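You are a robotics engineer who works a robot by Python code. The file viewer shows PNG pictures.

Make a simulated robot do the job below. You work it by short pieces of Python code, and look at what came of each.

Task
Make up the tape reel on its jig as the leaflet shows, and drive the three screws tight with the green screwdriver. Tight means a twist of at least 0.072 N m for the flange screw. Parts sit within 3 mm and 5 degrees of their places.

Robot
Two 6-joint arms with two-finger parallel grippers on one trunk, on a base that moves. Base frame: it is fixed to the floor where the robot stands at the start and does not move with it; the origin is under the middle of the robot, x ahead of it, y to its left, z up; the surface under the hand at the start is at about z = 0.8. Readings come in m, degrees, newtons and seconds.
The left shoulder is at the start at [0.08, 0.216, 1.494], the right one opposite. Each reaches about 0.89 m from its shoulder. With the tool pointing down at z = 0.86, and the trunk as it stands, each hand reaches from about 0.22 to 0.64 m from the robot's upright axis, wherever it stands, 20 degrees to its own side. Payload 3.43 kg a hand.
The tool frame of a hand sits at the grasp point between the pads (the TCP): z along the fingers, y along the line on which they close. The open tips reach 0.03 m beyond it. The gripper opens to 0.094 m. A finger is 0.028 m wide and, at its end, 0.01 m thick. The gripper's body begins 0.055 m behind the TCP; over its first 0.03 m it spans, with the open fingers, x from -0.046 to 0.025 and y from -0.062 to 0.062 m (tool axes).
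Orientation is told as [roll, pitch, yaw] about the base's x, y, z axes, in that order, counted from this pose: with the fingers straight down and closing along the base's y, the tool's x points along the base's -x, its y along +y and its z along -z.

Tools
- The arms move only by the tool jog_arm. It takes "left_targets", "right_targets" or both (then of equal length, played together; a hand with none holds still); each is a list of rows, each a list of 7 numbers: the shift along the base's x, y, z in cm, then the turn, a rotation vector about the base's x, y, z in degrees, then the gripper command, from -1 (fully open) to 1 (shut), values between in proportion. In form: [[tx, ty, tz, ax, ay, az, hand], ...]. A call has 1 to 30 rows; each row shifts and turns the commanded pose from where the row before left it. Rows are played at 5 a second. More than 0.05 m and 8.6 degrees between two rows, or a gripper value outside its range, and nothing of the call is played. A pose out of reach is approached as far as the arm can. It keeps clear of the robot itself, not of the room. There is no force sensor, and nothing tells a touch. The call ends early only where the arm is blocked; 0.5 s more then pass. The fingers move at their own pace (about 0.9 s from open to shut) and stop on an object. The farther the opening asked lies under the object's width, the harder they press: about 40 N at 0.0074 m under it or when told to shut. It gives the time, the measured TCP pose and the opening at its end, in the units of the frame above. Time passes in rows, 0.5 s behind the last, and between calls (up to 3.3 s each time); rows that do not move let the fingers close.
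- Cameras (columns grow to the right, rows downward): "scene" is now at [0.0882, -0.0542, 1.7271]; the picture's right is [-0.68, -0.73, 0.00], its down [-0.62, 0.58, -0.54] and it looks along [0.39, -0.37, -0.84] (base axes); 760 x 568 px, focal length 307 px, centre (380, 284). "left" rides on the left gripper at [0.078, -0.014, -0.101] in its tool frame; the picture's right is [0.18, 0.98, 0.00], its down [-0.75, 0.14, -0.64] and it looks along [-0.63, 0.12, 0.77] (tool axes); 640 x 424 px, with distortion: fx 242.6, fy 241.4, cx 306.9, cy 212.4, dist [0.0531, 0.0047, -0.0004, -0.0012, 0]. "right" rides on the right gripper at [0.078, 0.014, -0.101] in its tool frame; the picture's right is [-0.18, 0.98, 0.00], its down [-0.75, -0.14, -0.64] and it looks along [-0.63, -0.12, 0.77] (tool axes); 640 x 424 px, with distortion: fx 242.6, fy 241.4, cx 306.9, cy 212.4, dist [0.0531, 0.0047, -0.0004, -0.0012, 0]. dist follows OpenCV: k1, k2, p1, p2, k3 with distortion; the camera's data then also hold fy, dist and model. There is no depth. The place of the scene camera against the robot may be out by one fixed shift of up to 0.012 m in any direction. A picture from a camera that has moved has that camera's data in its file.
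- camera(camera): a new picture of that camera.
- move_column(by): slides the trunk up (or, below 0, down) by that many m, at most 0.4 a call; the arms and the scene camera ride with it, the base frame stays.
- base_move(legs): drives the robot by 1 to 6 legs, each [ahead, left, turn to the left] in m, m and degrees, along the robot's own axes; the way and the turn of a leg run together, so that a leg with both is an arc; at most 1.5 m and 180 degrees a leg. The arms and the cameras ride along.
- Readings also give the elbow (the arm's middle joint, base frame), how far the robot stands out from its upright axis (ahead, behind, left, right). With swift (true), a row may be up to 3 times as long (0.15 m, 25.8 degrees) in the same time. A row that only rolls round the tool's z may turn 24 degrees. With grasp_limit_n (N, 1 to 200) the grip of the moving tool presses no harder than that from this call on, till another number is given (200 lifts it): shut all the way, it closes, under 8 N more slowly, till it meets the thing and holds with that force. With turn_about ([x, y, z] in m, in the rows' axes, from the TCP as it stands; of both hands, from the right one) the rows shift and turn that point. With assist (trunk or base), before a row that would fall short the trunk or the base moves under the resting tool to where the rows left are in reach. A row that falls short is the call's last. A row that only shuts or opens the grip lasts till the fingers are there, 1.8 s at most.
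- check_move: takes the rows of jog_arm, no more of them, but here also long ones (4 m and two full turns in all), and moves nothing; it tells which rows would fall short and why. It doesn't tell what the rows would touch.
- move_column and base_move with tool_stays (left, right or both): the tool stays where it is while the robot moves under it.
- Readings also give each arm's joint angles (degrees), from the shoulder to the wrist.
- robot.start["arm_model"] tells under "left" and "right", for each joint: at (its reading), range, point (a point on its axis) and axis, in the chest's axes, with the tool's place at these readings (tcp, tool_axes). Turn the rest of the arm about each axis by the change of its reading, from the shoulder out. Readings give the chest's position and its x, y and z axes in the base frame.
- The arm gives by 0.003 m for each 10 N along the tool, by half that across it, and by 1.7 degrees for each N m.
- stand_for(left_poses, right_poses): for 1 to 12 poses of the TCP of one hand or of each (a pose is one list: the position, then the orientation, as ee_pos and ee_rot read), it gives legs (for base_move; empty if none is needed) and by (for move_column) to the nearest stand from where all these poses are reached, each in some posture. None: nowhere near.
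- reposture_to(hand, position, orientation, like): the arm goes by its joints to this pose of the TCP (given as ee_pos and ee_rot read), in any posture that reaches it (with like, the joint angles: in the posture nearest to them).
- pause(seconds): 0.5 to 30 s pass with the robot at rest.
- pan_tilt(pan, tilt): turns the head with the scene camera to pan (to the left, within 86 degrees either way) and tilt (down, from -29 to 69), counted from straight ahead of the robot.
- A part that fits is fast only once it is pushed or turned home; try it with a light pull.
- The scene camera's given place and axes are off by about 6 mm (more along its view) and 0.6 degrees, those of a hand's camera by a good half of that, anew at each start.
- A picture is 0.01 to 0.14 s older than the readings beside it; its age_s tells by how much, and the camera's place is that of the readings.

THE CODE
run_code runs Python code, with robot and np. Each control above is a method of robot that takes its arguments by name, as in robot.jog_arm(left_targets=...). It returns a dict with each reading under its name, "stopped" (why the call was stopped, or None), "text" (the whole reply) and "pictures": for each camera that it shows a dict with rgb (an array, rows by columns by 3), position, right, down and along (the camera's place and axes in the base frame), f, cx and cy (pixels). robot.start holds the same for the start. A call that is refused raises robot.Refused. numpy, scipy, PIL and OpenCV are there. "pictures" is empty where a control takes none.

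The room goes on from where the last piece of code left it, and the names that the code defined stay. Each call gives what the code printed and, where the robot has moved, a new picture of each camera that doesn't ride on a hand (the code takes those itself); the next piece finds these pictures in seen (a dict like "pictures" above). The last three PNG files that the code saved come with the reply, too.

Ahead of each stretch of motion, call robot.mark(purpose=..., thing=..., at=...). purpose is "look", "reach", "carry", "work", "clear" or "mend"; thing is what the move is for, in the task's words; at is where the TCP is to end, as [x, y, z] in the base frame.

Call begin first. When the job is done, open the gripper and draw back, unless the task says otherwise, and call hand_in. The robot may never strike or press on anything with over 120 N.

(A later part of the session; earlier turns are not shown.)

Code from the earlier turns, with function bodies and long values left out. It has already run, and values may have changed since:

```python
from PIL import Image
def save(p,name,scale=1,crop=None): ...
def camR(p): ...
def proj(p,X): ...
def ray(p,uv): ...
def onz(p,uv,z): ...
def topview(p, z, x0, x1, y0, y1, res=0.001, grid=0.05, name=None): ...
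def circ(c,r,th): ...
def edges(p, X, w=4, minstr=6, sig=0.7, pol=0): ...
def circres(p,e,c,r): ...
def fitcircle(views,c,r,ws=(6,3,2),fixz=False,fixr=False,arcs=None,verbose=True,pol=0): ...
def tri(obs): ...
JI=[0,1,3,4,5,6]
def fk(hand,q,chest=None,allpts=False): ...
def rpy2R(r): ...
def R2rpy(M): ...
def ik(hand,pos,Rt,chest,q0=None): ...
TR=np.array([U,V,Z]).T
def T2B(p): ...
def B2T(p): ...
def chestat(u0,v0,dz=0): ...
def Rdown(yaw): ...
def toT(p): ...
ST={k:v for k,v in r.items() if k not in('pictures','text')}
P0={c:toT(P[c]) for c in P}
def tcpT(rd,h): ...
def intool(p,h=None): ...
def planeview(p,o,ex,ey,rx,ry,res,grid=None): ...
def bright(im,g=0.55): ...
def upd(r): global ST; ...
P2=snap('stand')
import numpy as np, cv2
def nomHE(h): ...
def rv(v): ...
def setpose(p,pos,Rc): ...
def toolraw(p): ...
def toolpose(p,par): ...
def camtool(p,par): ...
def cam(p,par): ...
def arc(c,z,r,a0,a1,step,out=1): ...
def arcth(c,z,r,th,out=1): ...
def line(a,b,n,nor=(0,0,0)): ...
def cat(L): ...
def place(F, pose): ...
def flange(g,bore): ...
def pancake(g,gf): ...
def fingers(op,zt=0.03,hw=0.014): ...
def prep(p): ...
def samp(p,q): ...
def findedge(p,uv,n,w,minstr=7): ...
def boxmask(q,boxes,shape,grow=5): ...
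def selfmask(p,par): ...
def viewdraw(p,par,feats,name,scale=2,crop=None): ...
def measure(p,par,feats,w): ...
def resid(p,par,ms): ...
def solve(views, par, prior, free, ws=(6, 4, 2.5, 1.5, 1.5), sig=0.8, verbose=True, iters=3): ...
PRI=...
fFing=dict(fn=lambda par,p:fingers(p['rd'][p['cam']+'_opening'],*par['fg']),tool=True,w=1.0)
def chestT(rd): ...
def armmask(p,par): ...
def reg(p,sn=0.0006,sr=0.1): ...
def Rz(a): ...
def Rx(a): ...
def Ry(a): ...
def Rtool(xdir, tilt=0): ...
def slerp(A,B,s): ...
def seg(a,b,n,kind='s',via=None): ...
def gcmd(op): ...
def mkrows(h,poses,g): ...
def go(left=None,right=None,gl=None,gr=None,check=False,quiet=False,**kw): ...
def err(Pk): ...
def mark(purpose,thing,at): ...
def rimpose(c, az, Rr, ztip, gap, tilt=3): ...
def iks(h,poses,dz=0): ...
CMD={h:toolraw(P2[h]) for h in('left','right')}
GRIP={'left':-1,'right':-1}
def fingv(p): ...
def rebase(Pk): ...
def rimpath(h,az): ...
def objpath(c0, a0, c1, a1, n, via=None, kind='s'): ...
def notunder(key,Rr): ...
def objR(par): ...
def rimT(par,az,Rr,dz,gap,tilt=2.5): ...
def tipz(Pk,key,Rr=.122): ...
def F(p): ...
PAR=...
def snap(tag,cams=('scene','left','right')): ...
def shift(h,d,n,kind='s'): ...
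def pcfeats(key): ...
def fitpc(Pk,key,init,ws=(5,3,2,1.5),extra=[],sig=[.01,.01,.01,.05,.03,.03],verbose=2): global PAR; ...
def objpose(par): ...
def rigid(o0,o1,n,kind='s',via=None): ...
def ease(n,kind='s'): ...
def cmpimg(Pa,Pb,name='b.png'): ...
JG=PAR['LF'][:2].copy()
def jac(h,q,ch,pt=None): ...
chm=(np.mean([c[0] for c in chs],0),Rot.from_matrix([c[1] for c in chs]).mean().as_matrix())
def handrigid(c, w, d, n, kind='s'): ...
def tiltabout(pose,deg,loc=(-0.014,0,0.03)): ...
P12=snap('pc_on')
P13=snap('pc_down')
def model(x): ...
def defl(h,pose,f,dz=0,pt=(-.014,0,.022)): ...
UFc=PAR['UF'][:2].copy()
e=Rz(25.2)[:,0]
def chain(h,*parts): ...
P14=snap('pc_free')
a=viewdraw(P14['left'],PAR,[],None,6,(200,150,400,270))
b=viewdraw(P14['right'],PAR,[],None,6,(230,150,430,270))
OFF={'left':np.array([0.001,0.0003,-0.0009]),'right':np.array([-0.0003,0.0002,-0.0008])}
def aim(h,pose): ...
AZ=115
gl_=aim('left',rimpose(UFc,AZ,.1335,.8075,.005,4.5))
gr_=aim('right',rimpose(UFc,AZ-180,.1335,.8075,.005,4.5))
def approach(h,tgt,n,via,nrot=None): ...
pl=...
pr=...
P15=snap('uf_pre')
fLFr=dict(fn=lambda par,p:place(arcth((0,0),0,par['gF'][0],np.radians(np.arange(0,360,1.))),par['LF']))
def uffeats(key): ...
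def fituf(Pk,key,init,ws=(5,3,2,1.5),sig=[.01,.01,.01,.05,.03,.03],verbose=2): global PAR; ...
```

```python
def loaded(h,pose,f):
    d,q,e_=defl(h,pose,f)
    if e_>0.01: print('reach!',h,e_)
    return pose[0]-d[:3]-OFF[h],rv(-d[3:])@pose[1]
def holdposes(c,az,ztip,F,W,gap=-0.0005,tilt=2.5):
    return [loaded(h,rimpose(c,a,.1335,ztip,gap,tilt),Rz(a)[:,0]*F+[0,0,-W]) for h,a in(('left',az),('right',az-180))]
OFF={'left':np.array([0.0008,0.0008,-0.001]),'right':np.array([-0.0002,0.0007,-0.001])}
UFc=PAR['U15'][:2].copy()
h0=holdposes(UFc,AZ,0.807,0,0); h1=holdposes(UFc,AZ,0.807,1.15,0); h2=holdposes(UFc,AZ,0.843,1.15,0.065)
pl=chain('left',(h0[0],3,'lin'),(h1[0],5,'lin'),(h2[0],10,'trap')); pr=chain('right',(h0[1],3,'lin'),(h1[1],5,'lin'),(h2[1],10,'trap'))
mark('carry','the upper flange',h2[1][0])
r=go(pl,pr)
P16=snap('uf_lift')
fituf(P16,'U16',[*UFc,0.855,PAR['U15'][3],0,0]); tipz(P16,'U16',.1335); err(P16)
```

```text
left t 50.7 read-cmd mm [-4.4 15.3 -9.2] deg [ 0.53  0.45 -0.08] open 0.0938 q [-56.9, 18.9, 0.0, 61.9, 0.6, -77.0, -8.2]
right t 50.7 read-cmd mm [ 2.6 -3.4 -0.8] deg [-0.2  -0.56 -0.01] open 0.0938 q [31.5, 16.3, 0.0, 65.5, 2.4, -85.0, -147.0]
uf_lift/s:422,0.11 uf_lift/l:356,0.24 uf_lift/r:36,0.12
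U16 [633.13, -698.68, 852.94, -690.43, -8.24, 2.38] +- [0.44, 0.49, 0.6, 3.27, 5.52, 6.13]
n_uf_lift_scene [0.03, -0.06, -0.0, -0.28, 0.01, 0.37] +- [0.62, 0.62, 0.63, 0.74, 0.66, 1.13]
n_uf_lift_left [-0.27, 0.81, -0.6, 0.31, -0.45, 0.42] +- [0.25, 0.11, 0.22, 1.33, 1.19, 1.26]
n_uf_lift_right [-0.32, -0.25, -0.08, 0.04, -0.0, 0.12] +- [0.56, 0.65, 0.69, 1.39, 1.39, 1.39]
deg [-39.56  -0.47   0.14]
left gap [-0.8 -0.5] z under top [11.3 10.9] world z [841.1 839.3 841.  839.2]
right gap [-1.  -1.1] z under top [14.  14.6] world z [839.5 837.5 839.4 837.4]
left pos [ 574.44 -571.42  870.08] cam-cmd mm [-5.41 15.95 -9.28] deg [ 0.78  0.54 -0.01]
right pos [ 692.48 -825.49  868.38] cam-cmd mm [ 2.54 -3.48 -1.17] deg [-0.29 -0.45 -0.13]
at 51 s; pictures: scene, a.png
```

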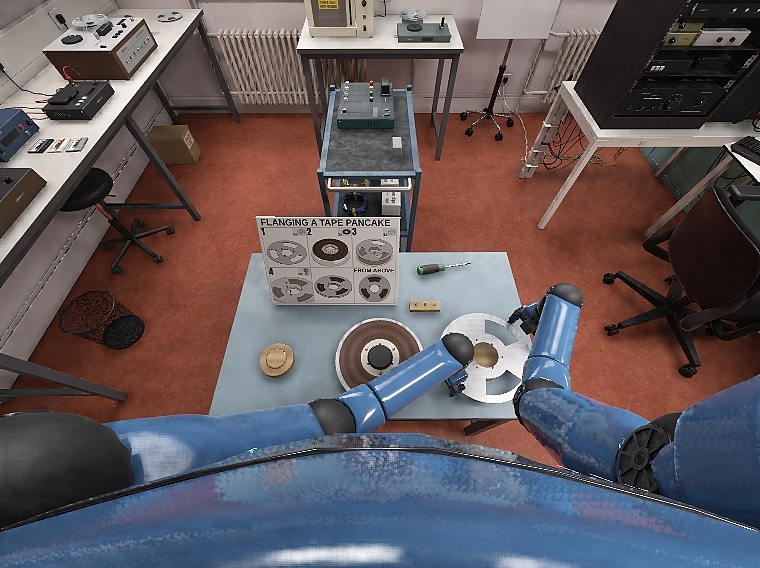

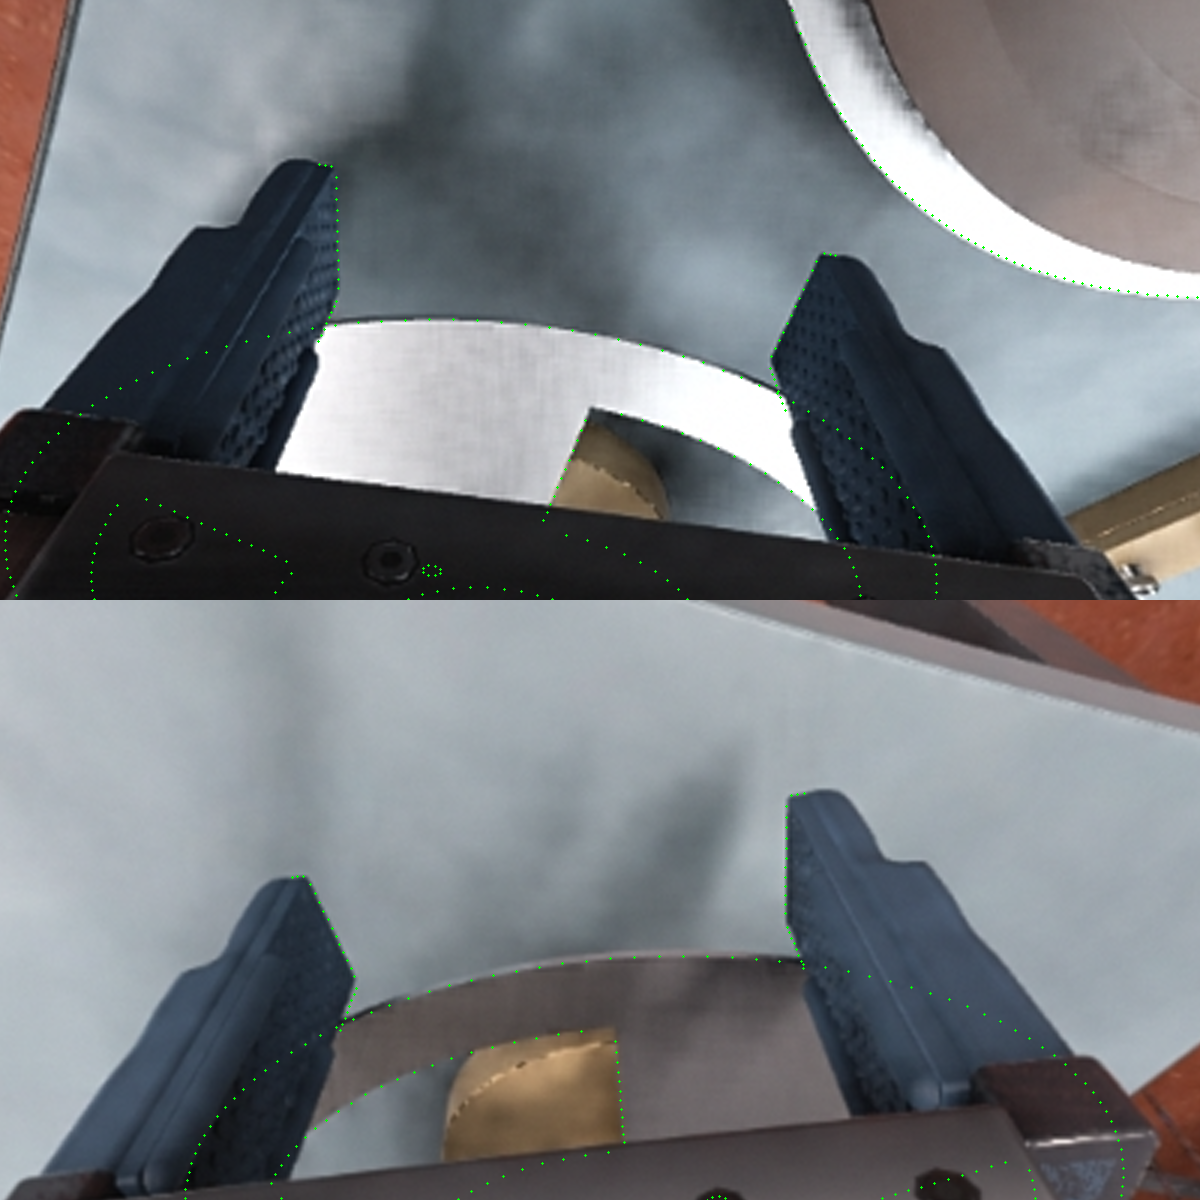

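```python
for nm,Pk,az in(('P12',P12,25),('P13',P13,25),('P14',P14,25),('P15',P15,115),('P16',P16,115)):
    for h,s_ in(('left',1),('right',-1)):
        p=Pk[h]; q=np.array(p['rd'][h+'_joint angles']); qc,e_=ik(h,*p['cmd'][h],chm,q)
        J=jac(h,q,chm,(-.014,0,.024)); f=np.r_[s_*Rz(az)[:,0],0,0,0]
        print(nm,h,'dq',np.round((q-qc)[JI],2),'tau/N',np.round(J.T@f,3),'fk-cmd',np.round((fk(h,q,chm)[0]-p['cmd'][h][0])*1000,1),np.round(chestT(p['rd'])[0]*1000,1))
print(r['text'])
print(robot.check_move(left_targets=[[0,0,0,0,0,0,-1]],right_targets=[[0,0,0,0,0,0,-1]])['text'])
```

```text
P12 left dq [ 0.25  0.34 -0.05 -1.31  0.9  -0.15] tau/N [ 0.334  0.45   0.226 -0.162  0.159  0.   ] fk-cmd [8.7 3.8 2.2] [ 238.8 -388.9 1493.5]
P12 right dq [-0.46 -0.17 -0.58 -0.17 -1.06  0.15] tau/N [-0.056 -0.632 -0.281  0.046 -0.224 -0.   ] fk-cmd [-7.6 -3.7 -4.2] [ 238.8 -388.9 1493.5]
P13 left dq [ 0.39  0.14  0.75 -1.03  0.51 -0.22] tau/N [ 0.335  0.464  0.242 -0.159  0.16   0.   ] fk-cmd [9.6 3.5 4.7] [ 237.6 -387.9 1493.3]
P13 right dq [-0.59 -0.1  -0.64 -0.47 -0.97  0.36] tau/N [-0.055 -0.652 -0.3    0.046 -0.224 -0.   ] fk-cmd [-6.8 -3.8 -4.2] [ 237.6 -387.9 1493.3]
P14 left dq [ 0.31  0.37 -0.59  0.04  0.08  0.07] tau/N [ 0.333  0.44   0.211 -0.158  0.164  0.   ] fk-cmd [ 2.1  1.9 -0. ] [ 237.5 -387.4 1492.7]
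P14 right dq [-0.54  0.05 -0.21 -0.39  0.23  0.33] tau/N [-0.057 -0.59  -0.245  0.051 -0.222 -0.   ] fk-cmd [-0.2  1.  -0.9] [ 237.5 -387.4 1492.7]
P15 left dq [ 0.26 -0.12  0.17  0.05  0.01 -0.04] tau/N [ 0.064 -0.673 -0.35  -0.03  -0.225  0.   ] fk-cmd [ 1.5  1.4 -0.1] [ 237.8 -387.6 1492.7]
P15 right dq [-0.01 -0.07  0.1   0.33 -0.    0.05] tau/N [ 0.247  0.574  0.299 -0.116  0.193  0.   ] fk-cmd [0.5 1.1 0. ] [ 237.8 -387.6 1492.7]
P16 left dq [ 0.58 -2.34  2.06  0.06 -0.55 -0.64] tau/N [ 0.064 -0.639 -0.312 -0.031 -0.225 -0.   ] fk-cmd [-5.1 16.6 -8.2] [ 237.9 -389.  1492.3]
P16 right dq [ 0.13  0.21 -0.18  0.16  0.61 -0.1 ] tau/N [ 0.247  0.54   0.258 -0.124  0.191 -0.   ] fk-cmd [ 2.8 -2.2  0.5] [ 237.9 -389.  1492.3]
time: 50.7
left_ee_pos: [0.3387, -0.7374, 0.8702]
left_ee_rot: [-0.1, -4.0, -85.6]
left_opening: 0.0938
left_joint angles: [-56.9, 18.9, 0.0, 61.9, 0.6, -77.0, -8.2]
left_elbow: [0.2718, -0.4234, 1.1654]
right_ee_pos: [0.3596, -1.0157, 0.8687]
right_ee_rot: [-0.2, -4.0, 94.7]
right_opening: 0.0938
right_joint angles: [31.5, 16.3, 0.0, 65.5, 2.4, -85.0, -147.0]
right_elbow: [0.1696, -0.7848, 1.1531]
left joints allow a turn about the tool's z of: [160.0, -180.0]
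right joints allow a turn about the tool's z of: [320.0, -20.0]
trunk travel left (down, up): [-0.825, 0.015]
robot x, y, heading: [0.0878, -0.4482, -20.6]
stands out: [0.52, 0.387, 0.367, 0.544]
chest position: [0.0866, -0.4477, 1.4923]
chest axes: [[0.9361, -0.3517, -0.0003], [0.3517, 0.9361, 0.0003], [0.0002, -0.0004, 1.0]]
head pan, tilt: [0.0, 58.0]
every row is in reach
at 51 s; pictures: scene
```

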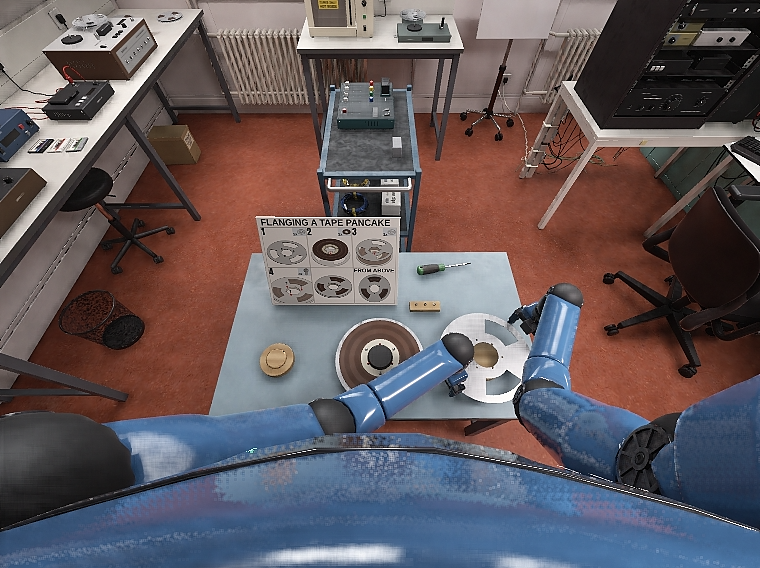

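```python
import re
def probe(h,d):
    t=robot.check_move(**{h+'_targets':[[*(TR@np.array(d,float)*100),0,0,0,GRIP[h]]]})['text']; return t
for h,az in(('left',-57),('right',-32)):
    for d in (Rz(az)[:,0]*0.3,np.array([0,0,-0.3])):
        p,M=CMD[h]; sh=fk(h,ST[h+'_joint angles'],chm,True)[2][1]
        out=[]
        for pp_ in (p,toolpose(P16[h],PAR)[0]):
            w=pp_+d-M[:,2]*0.205; out.append(round(np.linalg.norm(w-sh),4))
        print(h,np.round(d,3),out,probe(h,d)[:150])
for d in ([0,-0.02,0],[-0.02,0,0],[-0.04,-0.02,0],[0,0,0.03],[-0.01,0.02,0],[-0.03,0.05,0],[-0.04,0.1,0],[-0.065,0.25,0]):
    print(d,probe('left',d)[:200])
```

```text
left [ 0.163 -0.252 -0.   ] [np.float64(0.8758), np.float64(0.8659)] left hand would fall short: row 1 (row 1: the arm is stretched; short by 0.222 m and 0.0 degrees; no clear posture reaches the last pose from here; it
left [ 0.   0.  -0.3] [np.float64(0.8537), np.float64(0.8526)] left hand would fall short: row 1 (row 1: the arm is stretched; short by 0.21 m and 0.0 degrees; the last pose is in reach with the trunk moved by -0.
right [ 0.254 -0.159 -0.   ] [np.float64(0.8553), np.float64(0.8593)] right hand would fall short: row 1 (row 1: the arm is stretched; short by 0.205 m and 0.0 degrees; no clear posture reaches the last pose from here; i
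right [ 0.   0.  -0.3] [np.float64(0.8464), np.float64(0.8495)] right hand would fall short: row 1 (row 1: the arm is stretched; short by 0.201 m and 0.0 degrees; the last pose is in reach with the trunk moved by -
[0, -0.02, 0] left hand would fall short: row 1 (row 1: the arm would meet the robot's body; short by 0.02 m and 0.0 degrees; no clear posture reaches the last pose from here; it does with the base -0.071 m ahead a
[-0.02, 0, 0] left hand would fall short: row 1 (row 1: the arm would meet the robot's body; short by 0.02 m and 0.0 degrees; no clear posture reaches the last pose from here; it does with the base -0.071 m ahead a
[-0.04, -0.02, 0] left hand would fall short: row 1 (row 1: the arm would meet the robot's body; short by 0.045 m and 0.0 degrees; no clear posture reaches the last pose from here; it does with the base -0.071 m ahead 
[0, 0, 0.03] every row is in reach
[-0.01, 0.02, 0] every row is in reach
[-0.03, 0.05, 0] every row is in reach
[-0.04, 0.1, 0] every row is in reach
[-0.065, 0.25, 0] every row is in reach
at 51 s; pictures: scene
```

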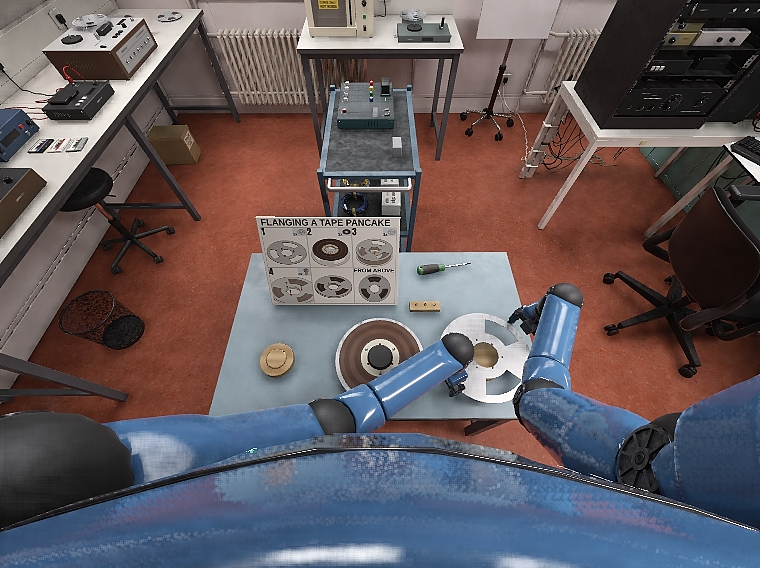

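```python
from scipy.optimize import brentq
def Lof(h,p,d,short):
    M=CMD[h][1]; sh=fk(h,ST[h+'_joint angles'],chm,True)[2][1]; d=np.array(d)/np.linalg.norm(d)
    return np.linalg.norm(p+d*(0.3-short)-M[:,2]*0.205-sh)
for h,az,s1,s2 in(('left',-57,.222,.21),('right',-32,.205,.201)):
    for nm,p in(('cmd',CMD[h][0]),('meas',toolpose(P16[h],PAR)[0])):
        print(h,nm,round(Lof(h,p,Rz(az)[:,0],s1),4),round(Lof(h,p,[0,0,-1],s2),4))
o0=(PAR['U16'][:3].copy(),Rz(np.degrees(PAR['U16'][3]))); oE=(np.array([*JG,0.853]),Rz(0))
f_=0.3; o1=(o0[0]+(oE[0]-o0[0])*f_,slerp(o0[1],oE[1],f_))
pl,pr=rigid(o0,o1,13,'trap')
go(pl,pr,check=True)
```

```text
left cmd 0.6876 0.689
left meas 0.6802 0.6847
right cmd 0.6841 0.6836
right meas 0.688 0.6871
max step [(np.float64(0.91), np.float64(1.32), 13), (np.float64(1.22), np.float64(1.32), 13)]
every row is in reach
at 51 s; pictures: scene
```

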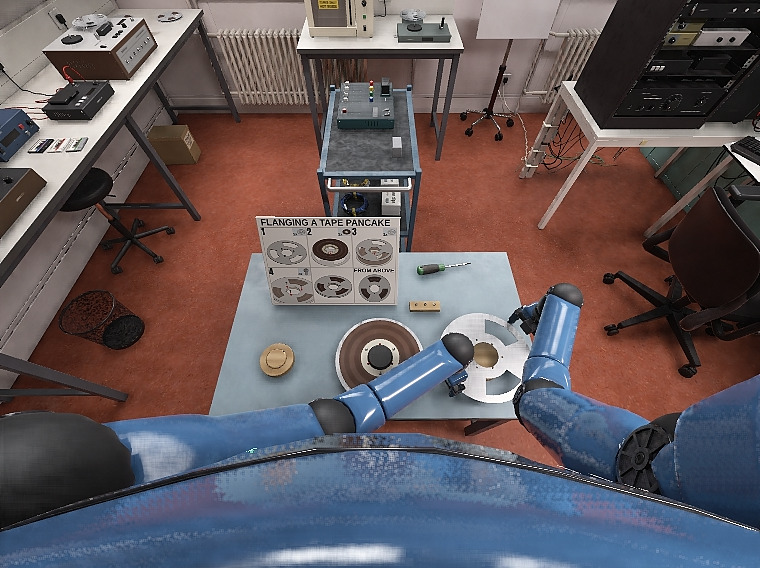

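```python
def addsq(pl,pr,d,dzl=0,dzr=0):
    n=len(pl); a=[];b=[]
    for i,((p,M),(q,N)) in enumerate(zip(pl,pr)):
        e_=p-q; e_[2]=0; e_/=np.linalg.norm(e_); s=(i+1)/n
        a.append((p-e_*d*s+[0,0,dzl*s],M)); b.append((q+e_*d*s+[0,0,dzr*s],N))
    return a,b
pl,pr=addsq(*rigid(o0,o1,13,'trap'),0.0025,0.002,0.001)
mark('carry','the upper flange',rimpose(JG,-25,.1335,.818,0)[0])
r=go(pl,pr)
P17=snap('uf_1')
fituf(P17,'U17',[*o1[0],PAR['U16'][3]*0.7,0,0],ws=(9,6,4,2,1.5)); tipz(P17,'U17',.1335); err(P17)
```

```text
left t 53.7 read-cmd mm [-6.5 15.8 -8.3] deg [ 0.69  0.87 -0.45] open 0.0938 q [-53.7, 5.2, 0.0, 81.1, 0.1, -82.7, 0.2]
right t 53.7 read-cmd mm [ 5.4 -4.2  2.9] deg [-0.36 -0.55 -0.46] open 0.0938 q [16.9, 12.6, 0.0, 71.1, 2.2, -86.7, -143.8]
uf_1/s:405,0.11 uf_1/l:439,0.19 uf_1/r:33,0.11
U17 [634.34, -606.42, 856.53, -487.49, -2.81, 1.26] +- [0.45, 0.42, 0.59, 3.62, 6.07, 5.74]
n_uf_1_scene [-0.06, -0.0, 0.18, 0.04, 0.03, 0.1] +- [0.62, 0.62, 0.63, 0.76, 0.66, 1.26]
n_uf_1_left [-0.76, 1.09, 0.85, 0.89, -2.6, 0.52] +- [0.14, 0.13, 0.19, 1.19, 0.81, 1.26]
n_uf_1_right [-0.13, -0.23, -0.05, 0.04, 0.01, 0.08] +- [0.59, 0.65, 0.68, 1.39, 1.39, 1.38]
deg [-27.93  -0.16   0.07]
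left gap [-1.1 -0.9] z under top [11.5 11.3] world z [844.9 843.2 844.9 843.2]
right gap [-1.1 -0.5] z under top [13.9 14.1] world z [842.7 841.  842.8 841. ]
left pos [ 551.54 -493.86  873.99] cam-cmd mm [-8.59 17.25 -7.38] deg [ 0.82  0.75 -0.41]
right pos [ 717.37 -719.22  871.8 ] cam-cmd mm [ 4.26 -5.13  1.23] deg [-0.5  -0.63 -0.34]
at 54 s; pictures: scene, a.png
```

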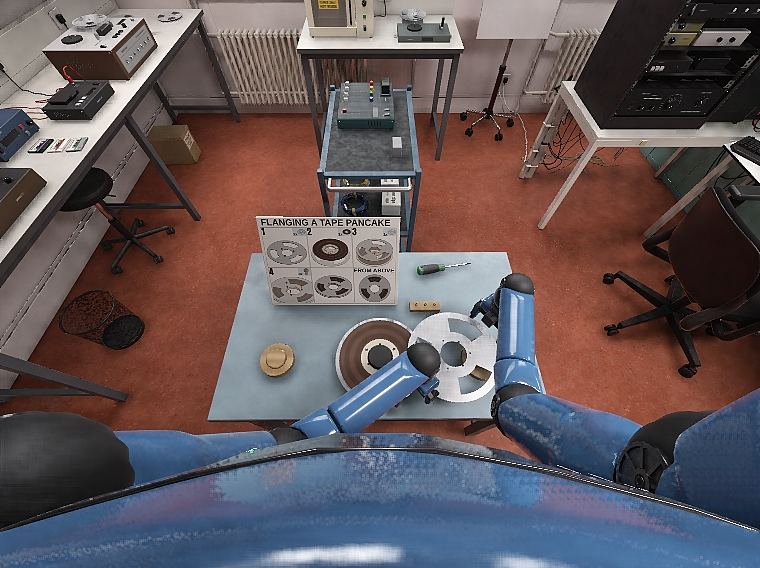

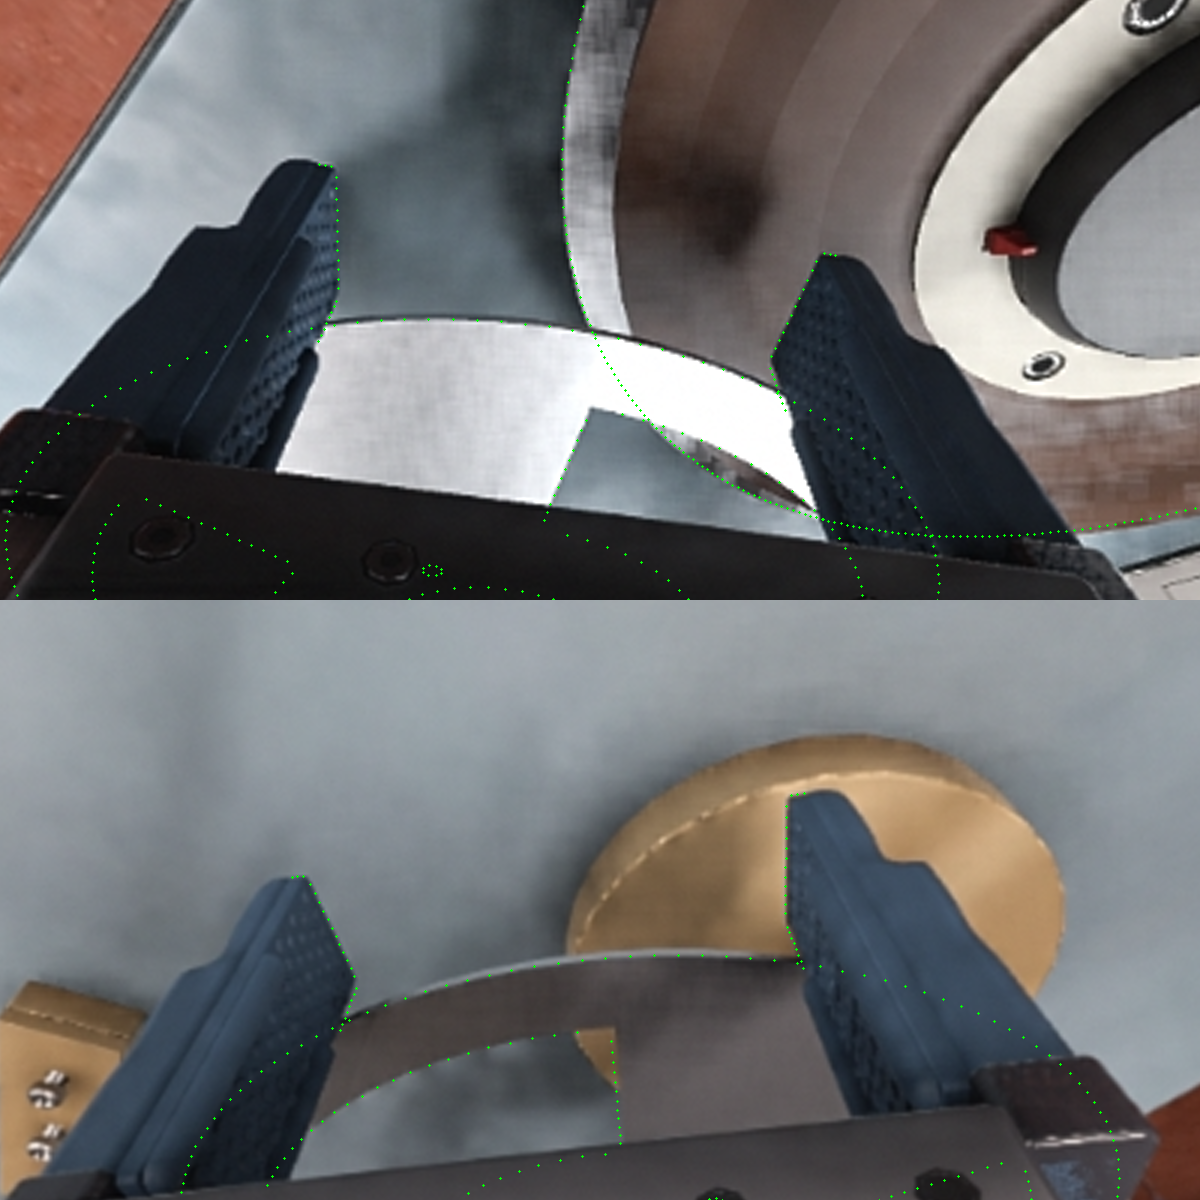

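```python
o0=(PAR['U17'][:3].copy(),Rz(np.degrees(PAR['U17'][3]))); o1=(np.array([*JG,0.852]),Rz(0))
pl,pr=addsq(*rigid(o0,o1,22,'trap',via=[[0.635,-0.5,0.858]]),0.0)
go(pl,pr,check=True)
r=go(pl,pr)
P18=snap('uf_2')
fituf(P18,'U18',[*o1[0],0,0,0],ws=(7,5,3,2,1.5)); tipz(P18,'U18',.1335); err(P18)
viewdraw(P18['scene'],PAR,[],'c.png',8,(320,300,440,420));
```

```text
max step [(np.float64(0.99), np.float64(1.55), 22), (np.float64(1.51), np.float64(1.55), 22)]
every row is in reach
left t 58.6 read-cmd mm [-11.7  14.6  -7. ] deg [ 0.3   1.27 -1.29] open 0.0938 q [-38.9, -17.8, 0.0, 103.0, -0.6, -81.9, 12.6]
right t 58.6 read-cmd mm [ 9.7 -1.1  2.2] deg [-0.14 -1.28 -1.1 ] open 0.0938 q [-17.8, 22.8, 0.0, 55.5, 2.4, -80.4, -136.6]
uf_2/s:191,0.11 uf_2/l:68,0.10 uf_2/r:81,0.16
U18 [637.26, -391.45, 854.02, -13.33, -5.09, -8.51] +- [0.76, 0.52, 0.29, 3.31, 8.36, 7.8]
n_uf_2_scene [-0.05, -0.06, 0.11, -0.17, 0.0, 0.17] +- [0.63, 0.63, 0.67, 0.89, 0.92, 1.32]
n_uf_2_left [-0.47, 0.59, -0.31, 0.09, 0.05, 0.02] +- [0.45, 0.39, 0.57, 1.39, 1.39, 1.36]
n_uf_2_right [-2.42, 0.7, 1.7, 0.18, 0.47, 0.11] +- [0.38, 0.4, 0.57, 1.39, 1.39, 1.36]
deg [-0.76 -0.29 -0.49]
left gap [-2.5 -2.1] z under top [13.4 13.6] world z [839.5 837.9 839.2 837.6]
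right gap [-2.8 -2.9] z under top [14.5 14.9] world z [840.7 839.1 840.4 838.8]
left pos [ 513.93 -329.29  868.47] cam-cmd mm [-10.73  14.61  -8.37] deg [ 0.37  1.38 -1.28]
right pos [ 760.91 -452.12  869.73] cam-cmd mm [ 6.   -0.54  3.7 ] deg [-0.15 -1.27 -1.12]
at 59 s; pictures: scene, a.png, c.png
```

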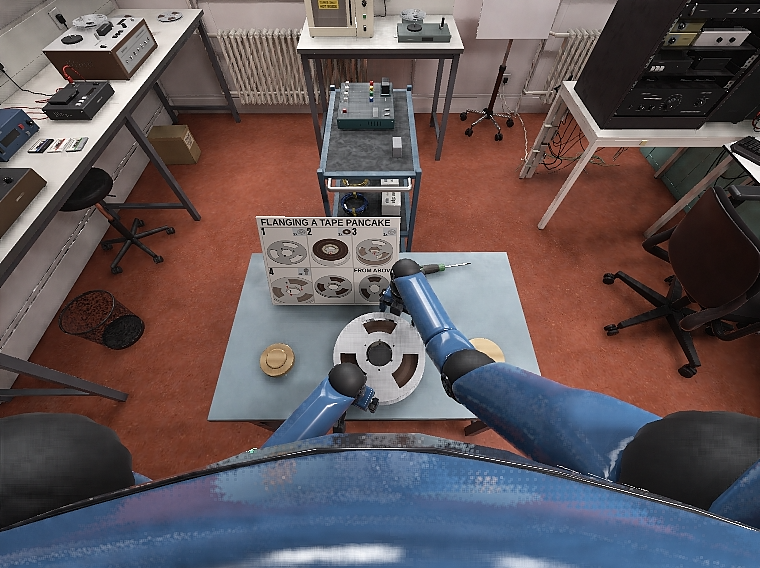

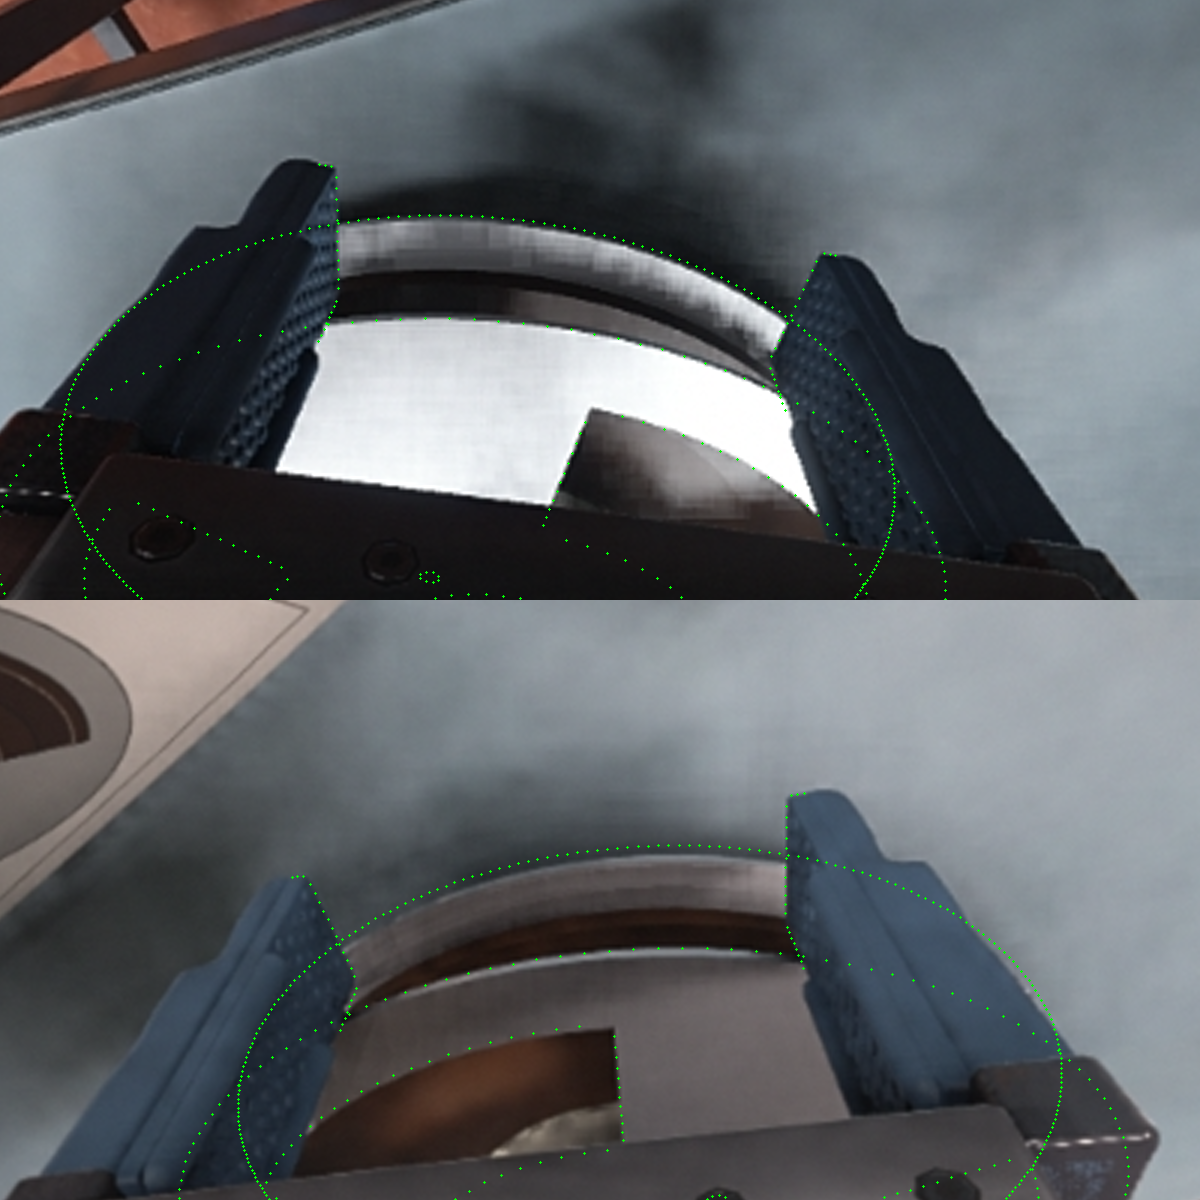

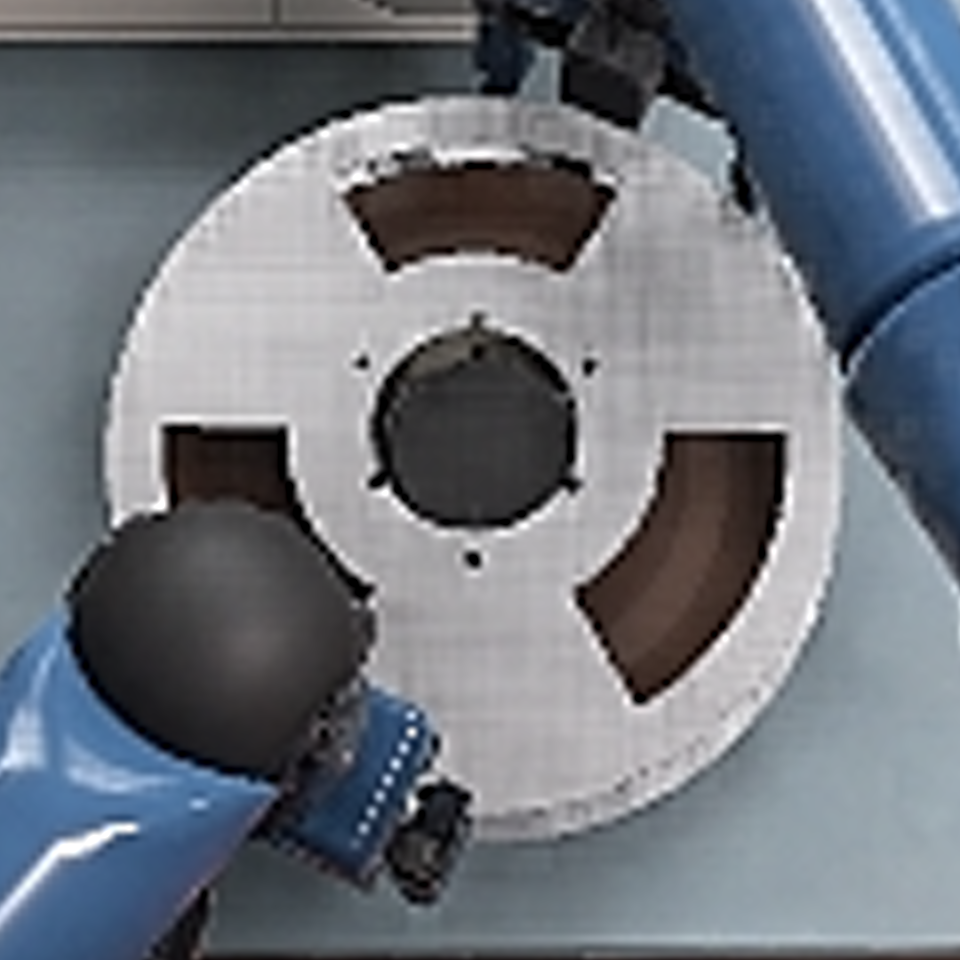

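```python
o0=(np.array([0.638,-0.3913,0.8523]),Rz(-0.8)); o1=(np.array([0.635,-0.3937,0.8465]),Rz(0.1)); o2=(np.array([0.635,-0.3937,0.8300]),Rz(0.1))
a,b=rigid(o0,o1,4,'lin'); keep=dict(CMD); CMD['left'],CMD['right']=a[-1],b[-1]
a2,b2=rigid(o1,o2,8,'trap'); CMD.update(keep)
mark('carry','the upper flange',b2[-1][0])
r=go(a+a2,b+b2)
P19=snap('uf_down')
def fitsc(p,key,init,sig,ws=(3,2,1.5)):
    global PAR
    PAR[key]=np.array(init,float); PRI[key]=(PAR[key].copy(),sig)
    PAR=solve([(p,[uffeats(key)[0]])],PAR,PRI,[key],ws=ws); print(np.degrees(PAR[key][3:]))
fitsc(P19['scene'],'U19',[*JG,0.831,0,0,0],[.005,.005,.005,.03,.03,.03]); tipz(P19,'U19',.1335); err(P19)
a_=viewdraw(P19['left'],PAR,[uffeats('U19')[0],fLFr],None,3,(120,80,520,280)); b_=viewdraw(P19['right'],PAR,[uffeats('U19')[0],fLFr],None,3,(120,80,520,280))
Image.fromarray(np.vstack([a_,b_])).save('a.png')
viewdraw(P19['scene'],PAR,[],'c.png',8,(320,300,440,420));
```

```text
left t 61.2 read-cmd mm [-11.2  13.7  -4.7] deg [ 0.24  0.96 -1.08] open 0.0938 q [-40.5, -17.1, 0.0, 98.7, -0.9, -78.0, 15.4]
right t 61.2 read-cmd mm [ 8.9 -0.7  5.2] deg [-0.08 -1.19 -1.1 ] open 0.0938 q [-17.8, 24.4, 0.0, 49.2, 2.6, -75.9, -138.0]
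uf_down/s:171,0.10
U19 [635.59, -393.71, 831.91, 1.6, 1.28, -10.1] +- [0.86, 0.32, 2.7, 5.1, 18.41, 14.09]
[ 0.09179044  0.07318446 -0.57864463]
left gap [-0.5 -0.6] z under top [10.9 11.6] world z [819.7 817.9 819.5 817.7]
right gap [-1.9 -0.5] z under top [14.2 14.1] world z [819.  817.4 818.6 817. ]
left pos [ 508.91 -333.75  848.62] cam-cmd mm [-12.01  14.34  -5.92] deg [ 0.23  1.04 -1.01]
right pos [ 761.13 -454.5   847.93] cam-cmd mm [ 8.3  -2.37  4.19] deg [-0.03 -1.22 -0.9 ]
at 61 s; pictures: scene, a.png, c.png
```

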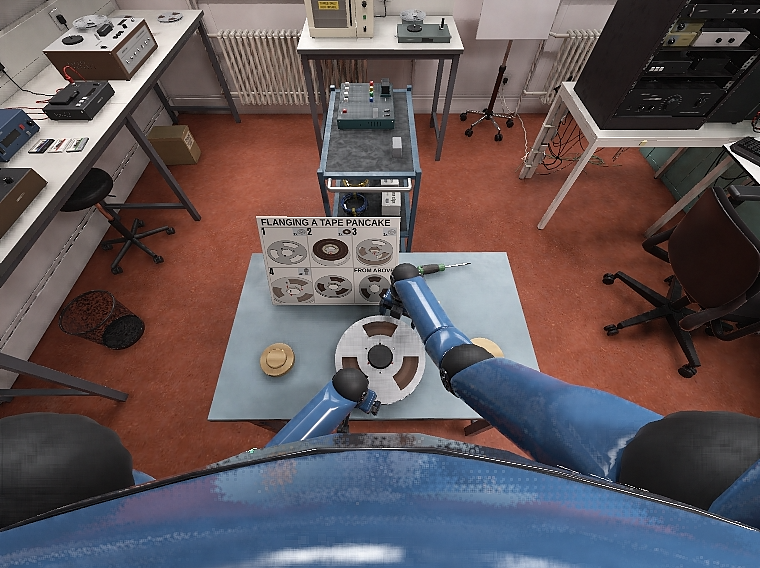

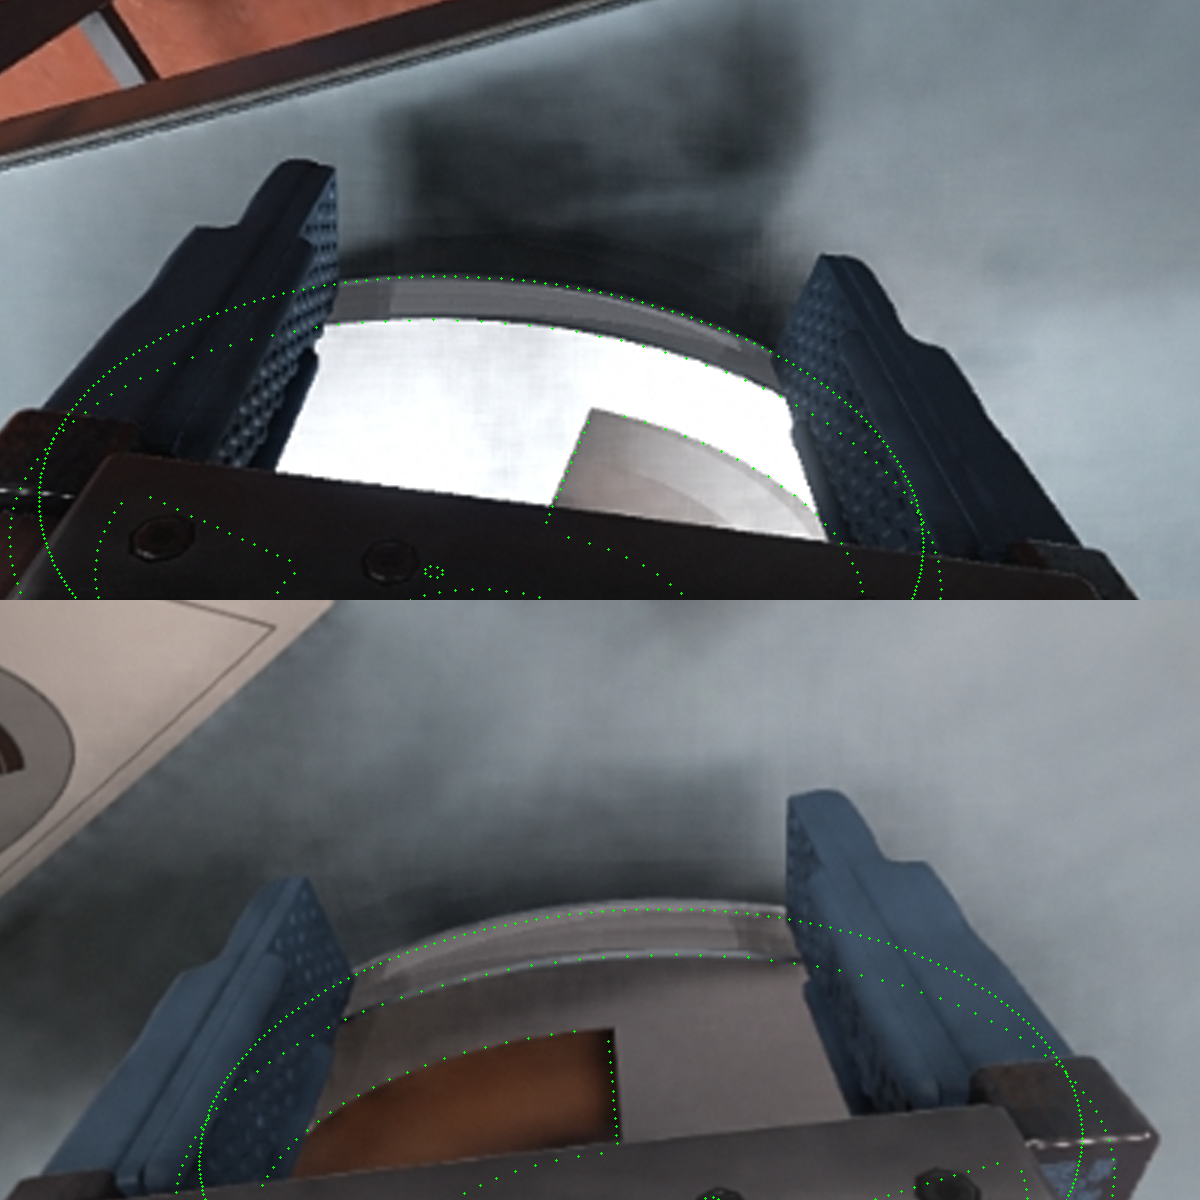

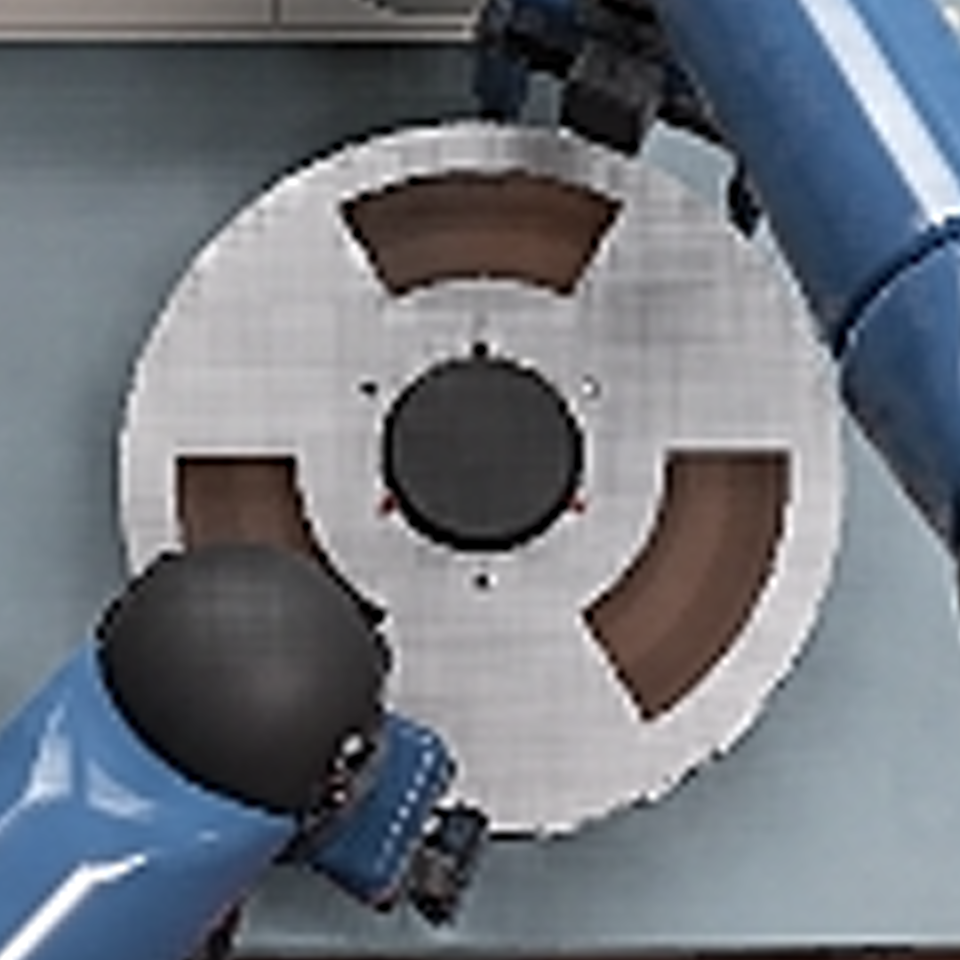

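```python
def cropat(p,X,half=0.045,size=480,par=None,pts=None,g=0.8):
    q=cam(p,par or PAR); uv=proj(q,X); d=(np.array(X)-q['position'])@q['along']; hp=half/d*q['f']; s=size/(2*hp)
    M=np.array([[s,0,size/2-s*uv[0]],[0,s,size/2-s*uv[1]]])
    im=bright(cv2.warpAffine(p['rgb'],M,(size,size),flags=cv2.INTER_LANCZOS4),g); im=np.ascontiguousarray(im)
    if pts is not None:
        for u,v in proj(q,pts)@M[:,:2].T+M[:,2]:
            if abs(u)<3000 and abs(v)<3000: cv2.circle(im,(int(round(u)),int(round(v))),1,(0,255,0),-1)
    cv2.putText(im,p['tag']+'/'+p['cam'][0],(4,14),0,0.5,(255,255,0),1)
    return im,M
def sheet(ims,name,cols=3):
    ims=list(ims); 
    while len(ims)%cols: ims.append(np.zeros_like(ims[0]))
    Image.fromarray(np.vstack([np.hstack(ims[i:i+cols]) for i in range(0,len(ims),cols)])).save(name)
SV=[P2['left'],P2['right'],P0['right'],P14['left'],P17['right'],P18['right']]
for p in SV: print(p['tag'],p['cam'],np.round(cam(p,PAR)['position'],3))
c0=np.array([0.812,-0.542,0.825])
out=[cropat(p,c0,0.055,500) for p in SV]; CM=[o[1] for o in out]
sheet([o[0] for o in out],'a.png')
```

```text
stand left [ 0.712 -0.432  1.129]
stand right [ 0.577 -0.813  1.125]
start right [ 0.465 -0.279  1.126]
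pc_free left [ 0.832 -0.286  0.998]
uf_1 right [ 0.753 -0.798  0.964]
uf_2 right [ 0.828 -0.506  0.963]
at 61 s; pictures: a.png
```

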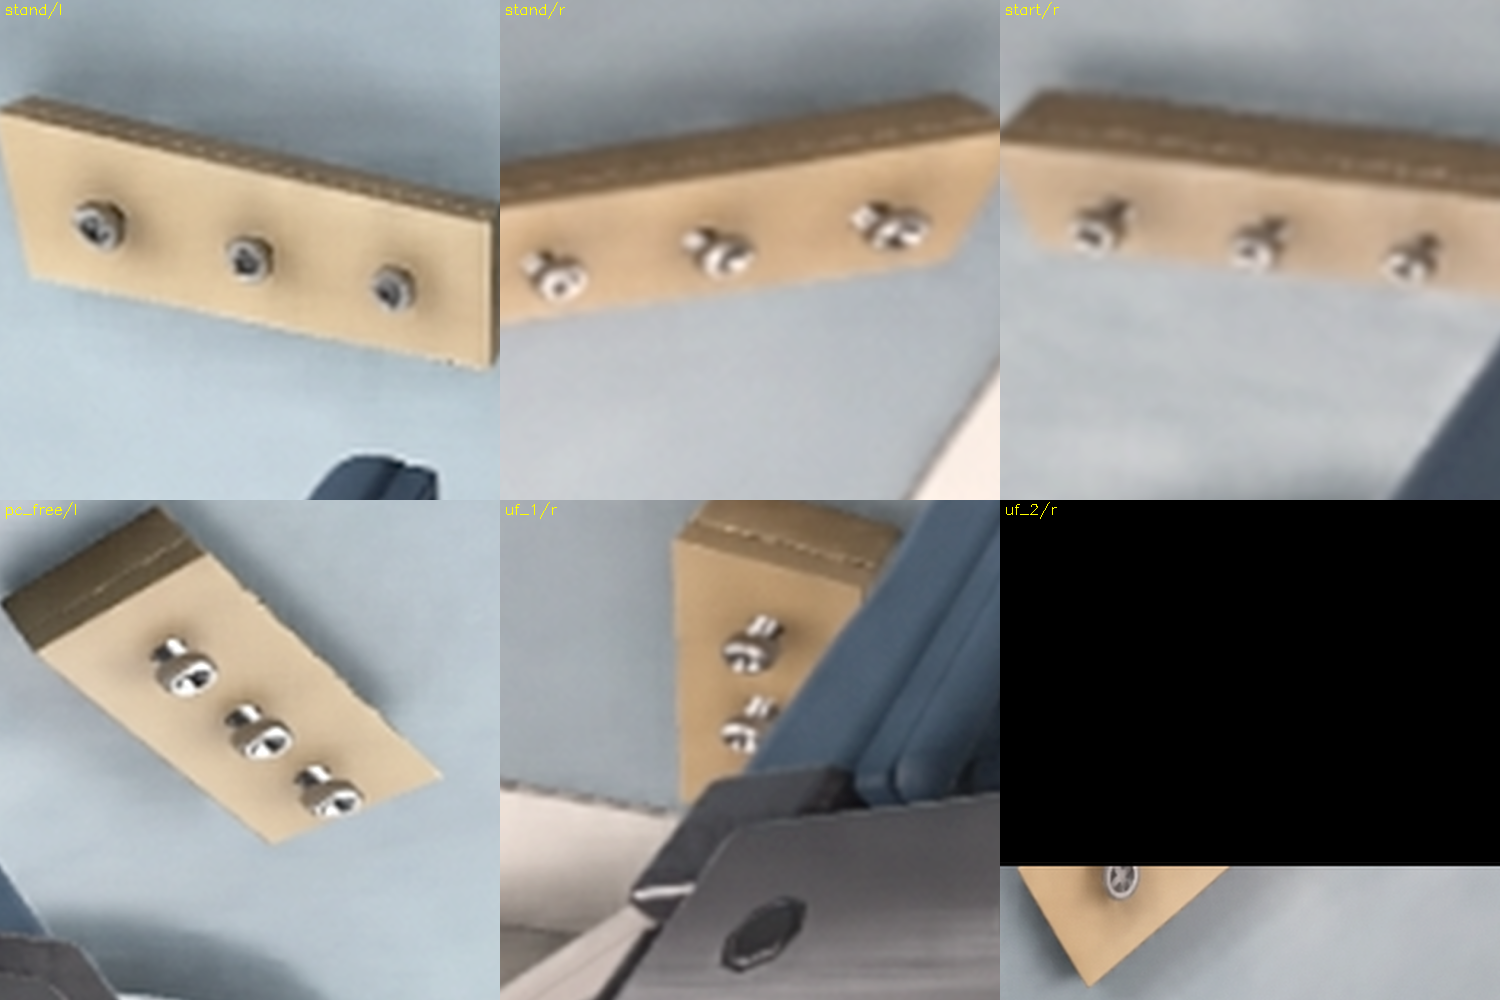

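```python
def un(M,xy): return (np.array(xy,float)-M[:,2])/M[0,0]
def triS(obs): return tri([(cam(SV[i],PAR),un(CM[i],xy)) for i,xy in obs])
H_=[[(0,(95,229)),(1,(65,281)),(2,(94,238)),(3,(340,304)),(4,(246,160))],
    [(0,(248,262)),(1,(232,259)),(2,(251,254)),(3,(269,243)),(4,(243,240))],
    [(0,(391,293)),(1,(407,232)),(2,(407,269)),(3,(193,180)),(5,(122,377))]]
for o in H_: print(triS(o))
for o in [[(1,(38,263)),(3,(311,277)),(4,(266,127))],[(1,(200,240)),(3,(241,217)),(4,(262,208))],[(1,(366,215)),(3,(168,155))]]: print('base',triS(o))
print('corner',triS([(0,(490,220)),(3,(33,152)),(5,(90,487))]),triS([(0,(490,368)),(3,(210,52)),(1,(450,260))]),triS([(0,(30,276)),(3,(443,276)),(4,(175,40))]))
im,M=cropat(P18['right'],[0.812,-0.517,0.825],0.015,600); Image.fromarray(im).save('a.png')
im,M=cropat(P14['left'],[0.812,-0.53,0.825],0.025,900); Image.fromarray(im).save('b.png')
```

```text
(array([ 0.81467865, -0.57335385,  0.8238789 ]), [array([ 0.1, -0.3]), array([0.3, 0.3]), array([-0.6, -0.1]), array([-1.1, -0.4]), array([-1.1, -0.2])])
(array([ 0.8146256 , -0.54331209,  0.82391645]), [array([-0.2, -0.3]), array([0.2, 0. ]), array([-0.1,  0. ]), array([-1. , -0.1]), array([-1. , -0.1])])
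(array([ 0.81379633, -0.51300967,  0.82447825]), [array([ 0.2, -0.9]), array([ 1.1, -0. ]), array([-0.3,  0.2]), array([-1.7,  0.1]), array([-0.4, -7.1])])
base (array([ 0.81434474, -0.57416197,  0.81574977]), [array([ 0.2, -0. ]), array([-0.2,  0.2]), array([-0.3, -0.3])])
base (array([ 0.81434374, -0.54400377,  0.8157384 ]), [array([ 0.3, -0.2]), array([-0. ,  0.2]), array([-0.3, -0.3])])
base (array([ 0.8143136 , -0.5149641 ,  0.81560422]), [array([ 0.1, -0.1]), array([ 0.2, -0. ])])
corner (array([ 0.79767487, -0.49305699,  0.81693373]), [array([ 0.4, -0.1]), array([-1.1,  1.3]), array([-1.2, -3.1])]) (array([ 0.83045934, -0.49393307,  0.815378  ]), [array([-0.2,  0.2]), array([-1. ,  0.1]), array([-0.1,  0.2])]) (array([ 0.83032002, -0.59324705,  0.8152956 ]), [array([-0.1, -0.6]), array([-0.4, -0.1]), array([-1.4,  0. ])])
at 61 s; pictures: a.png, b.png
```

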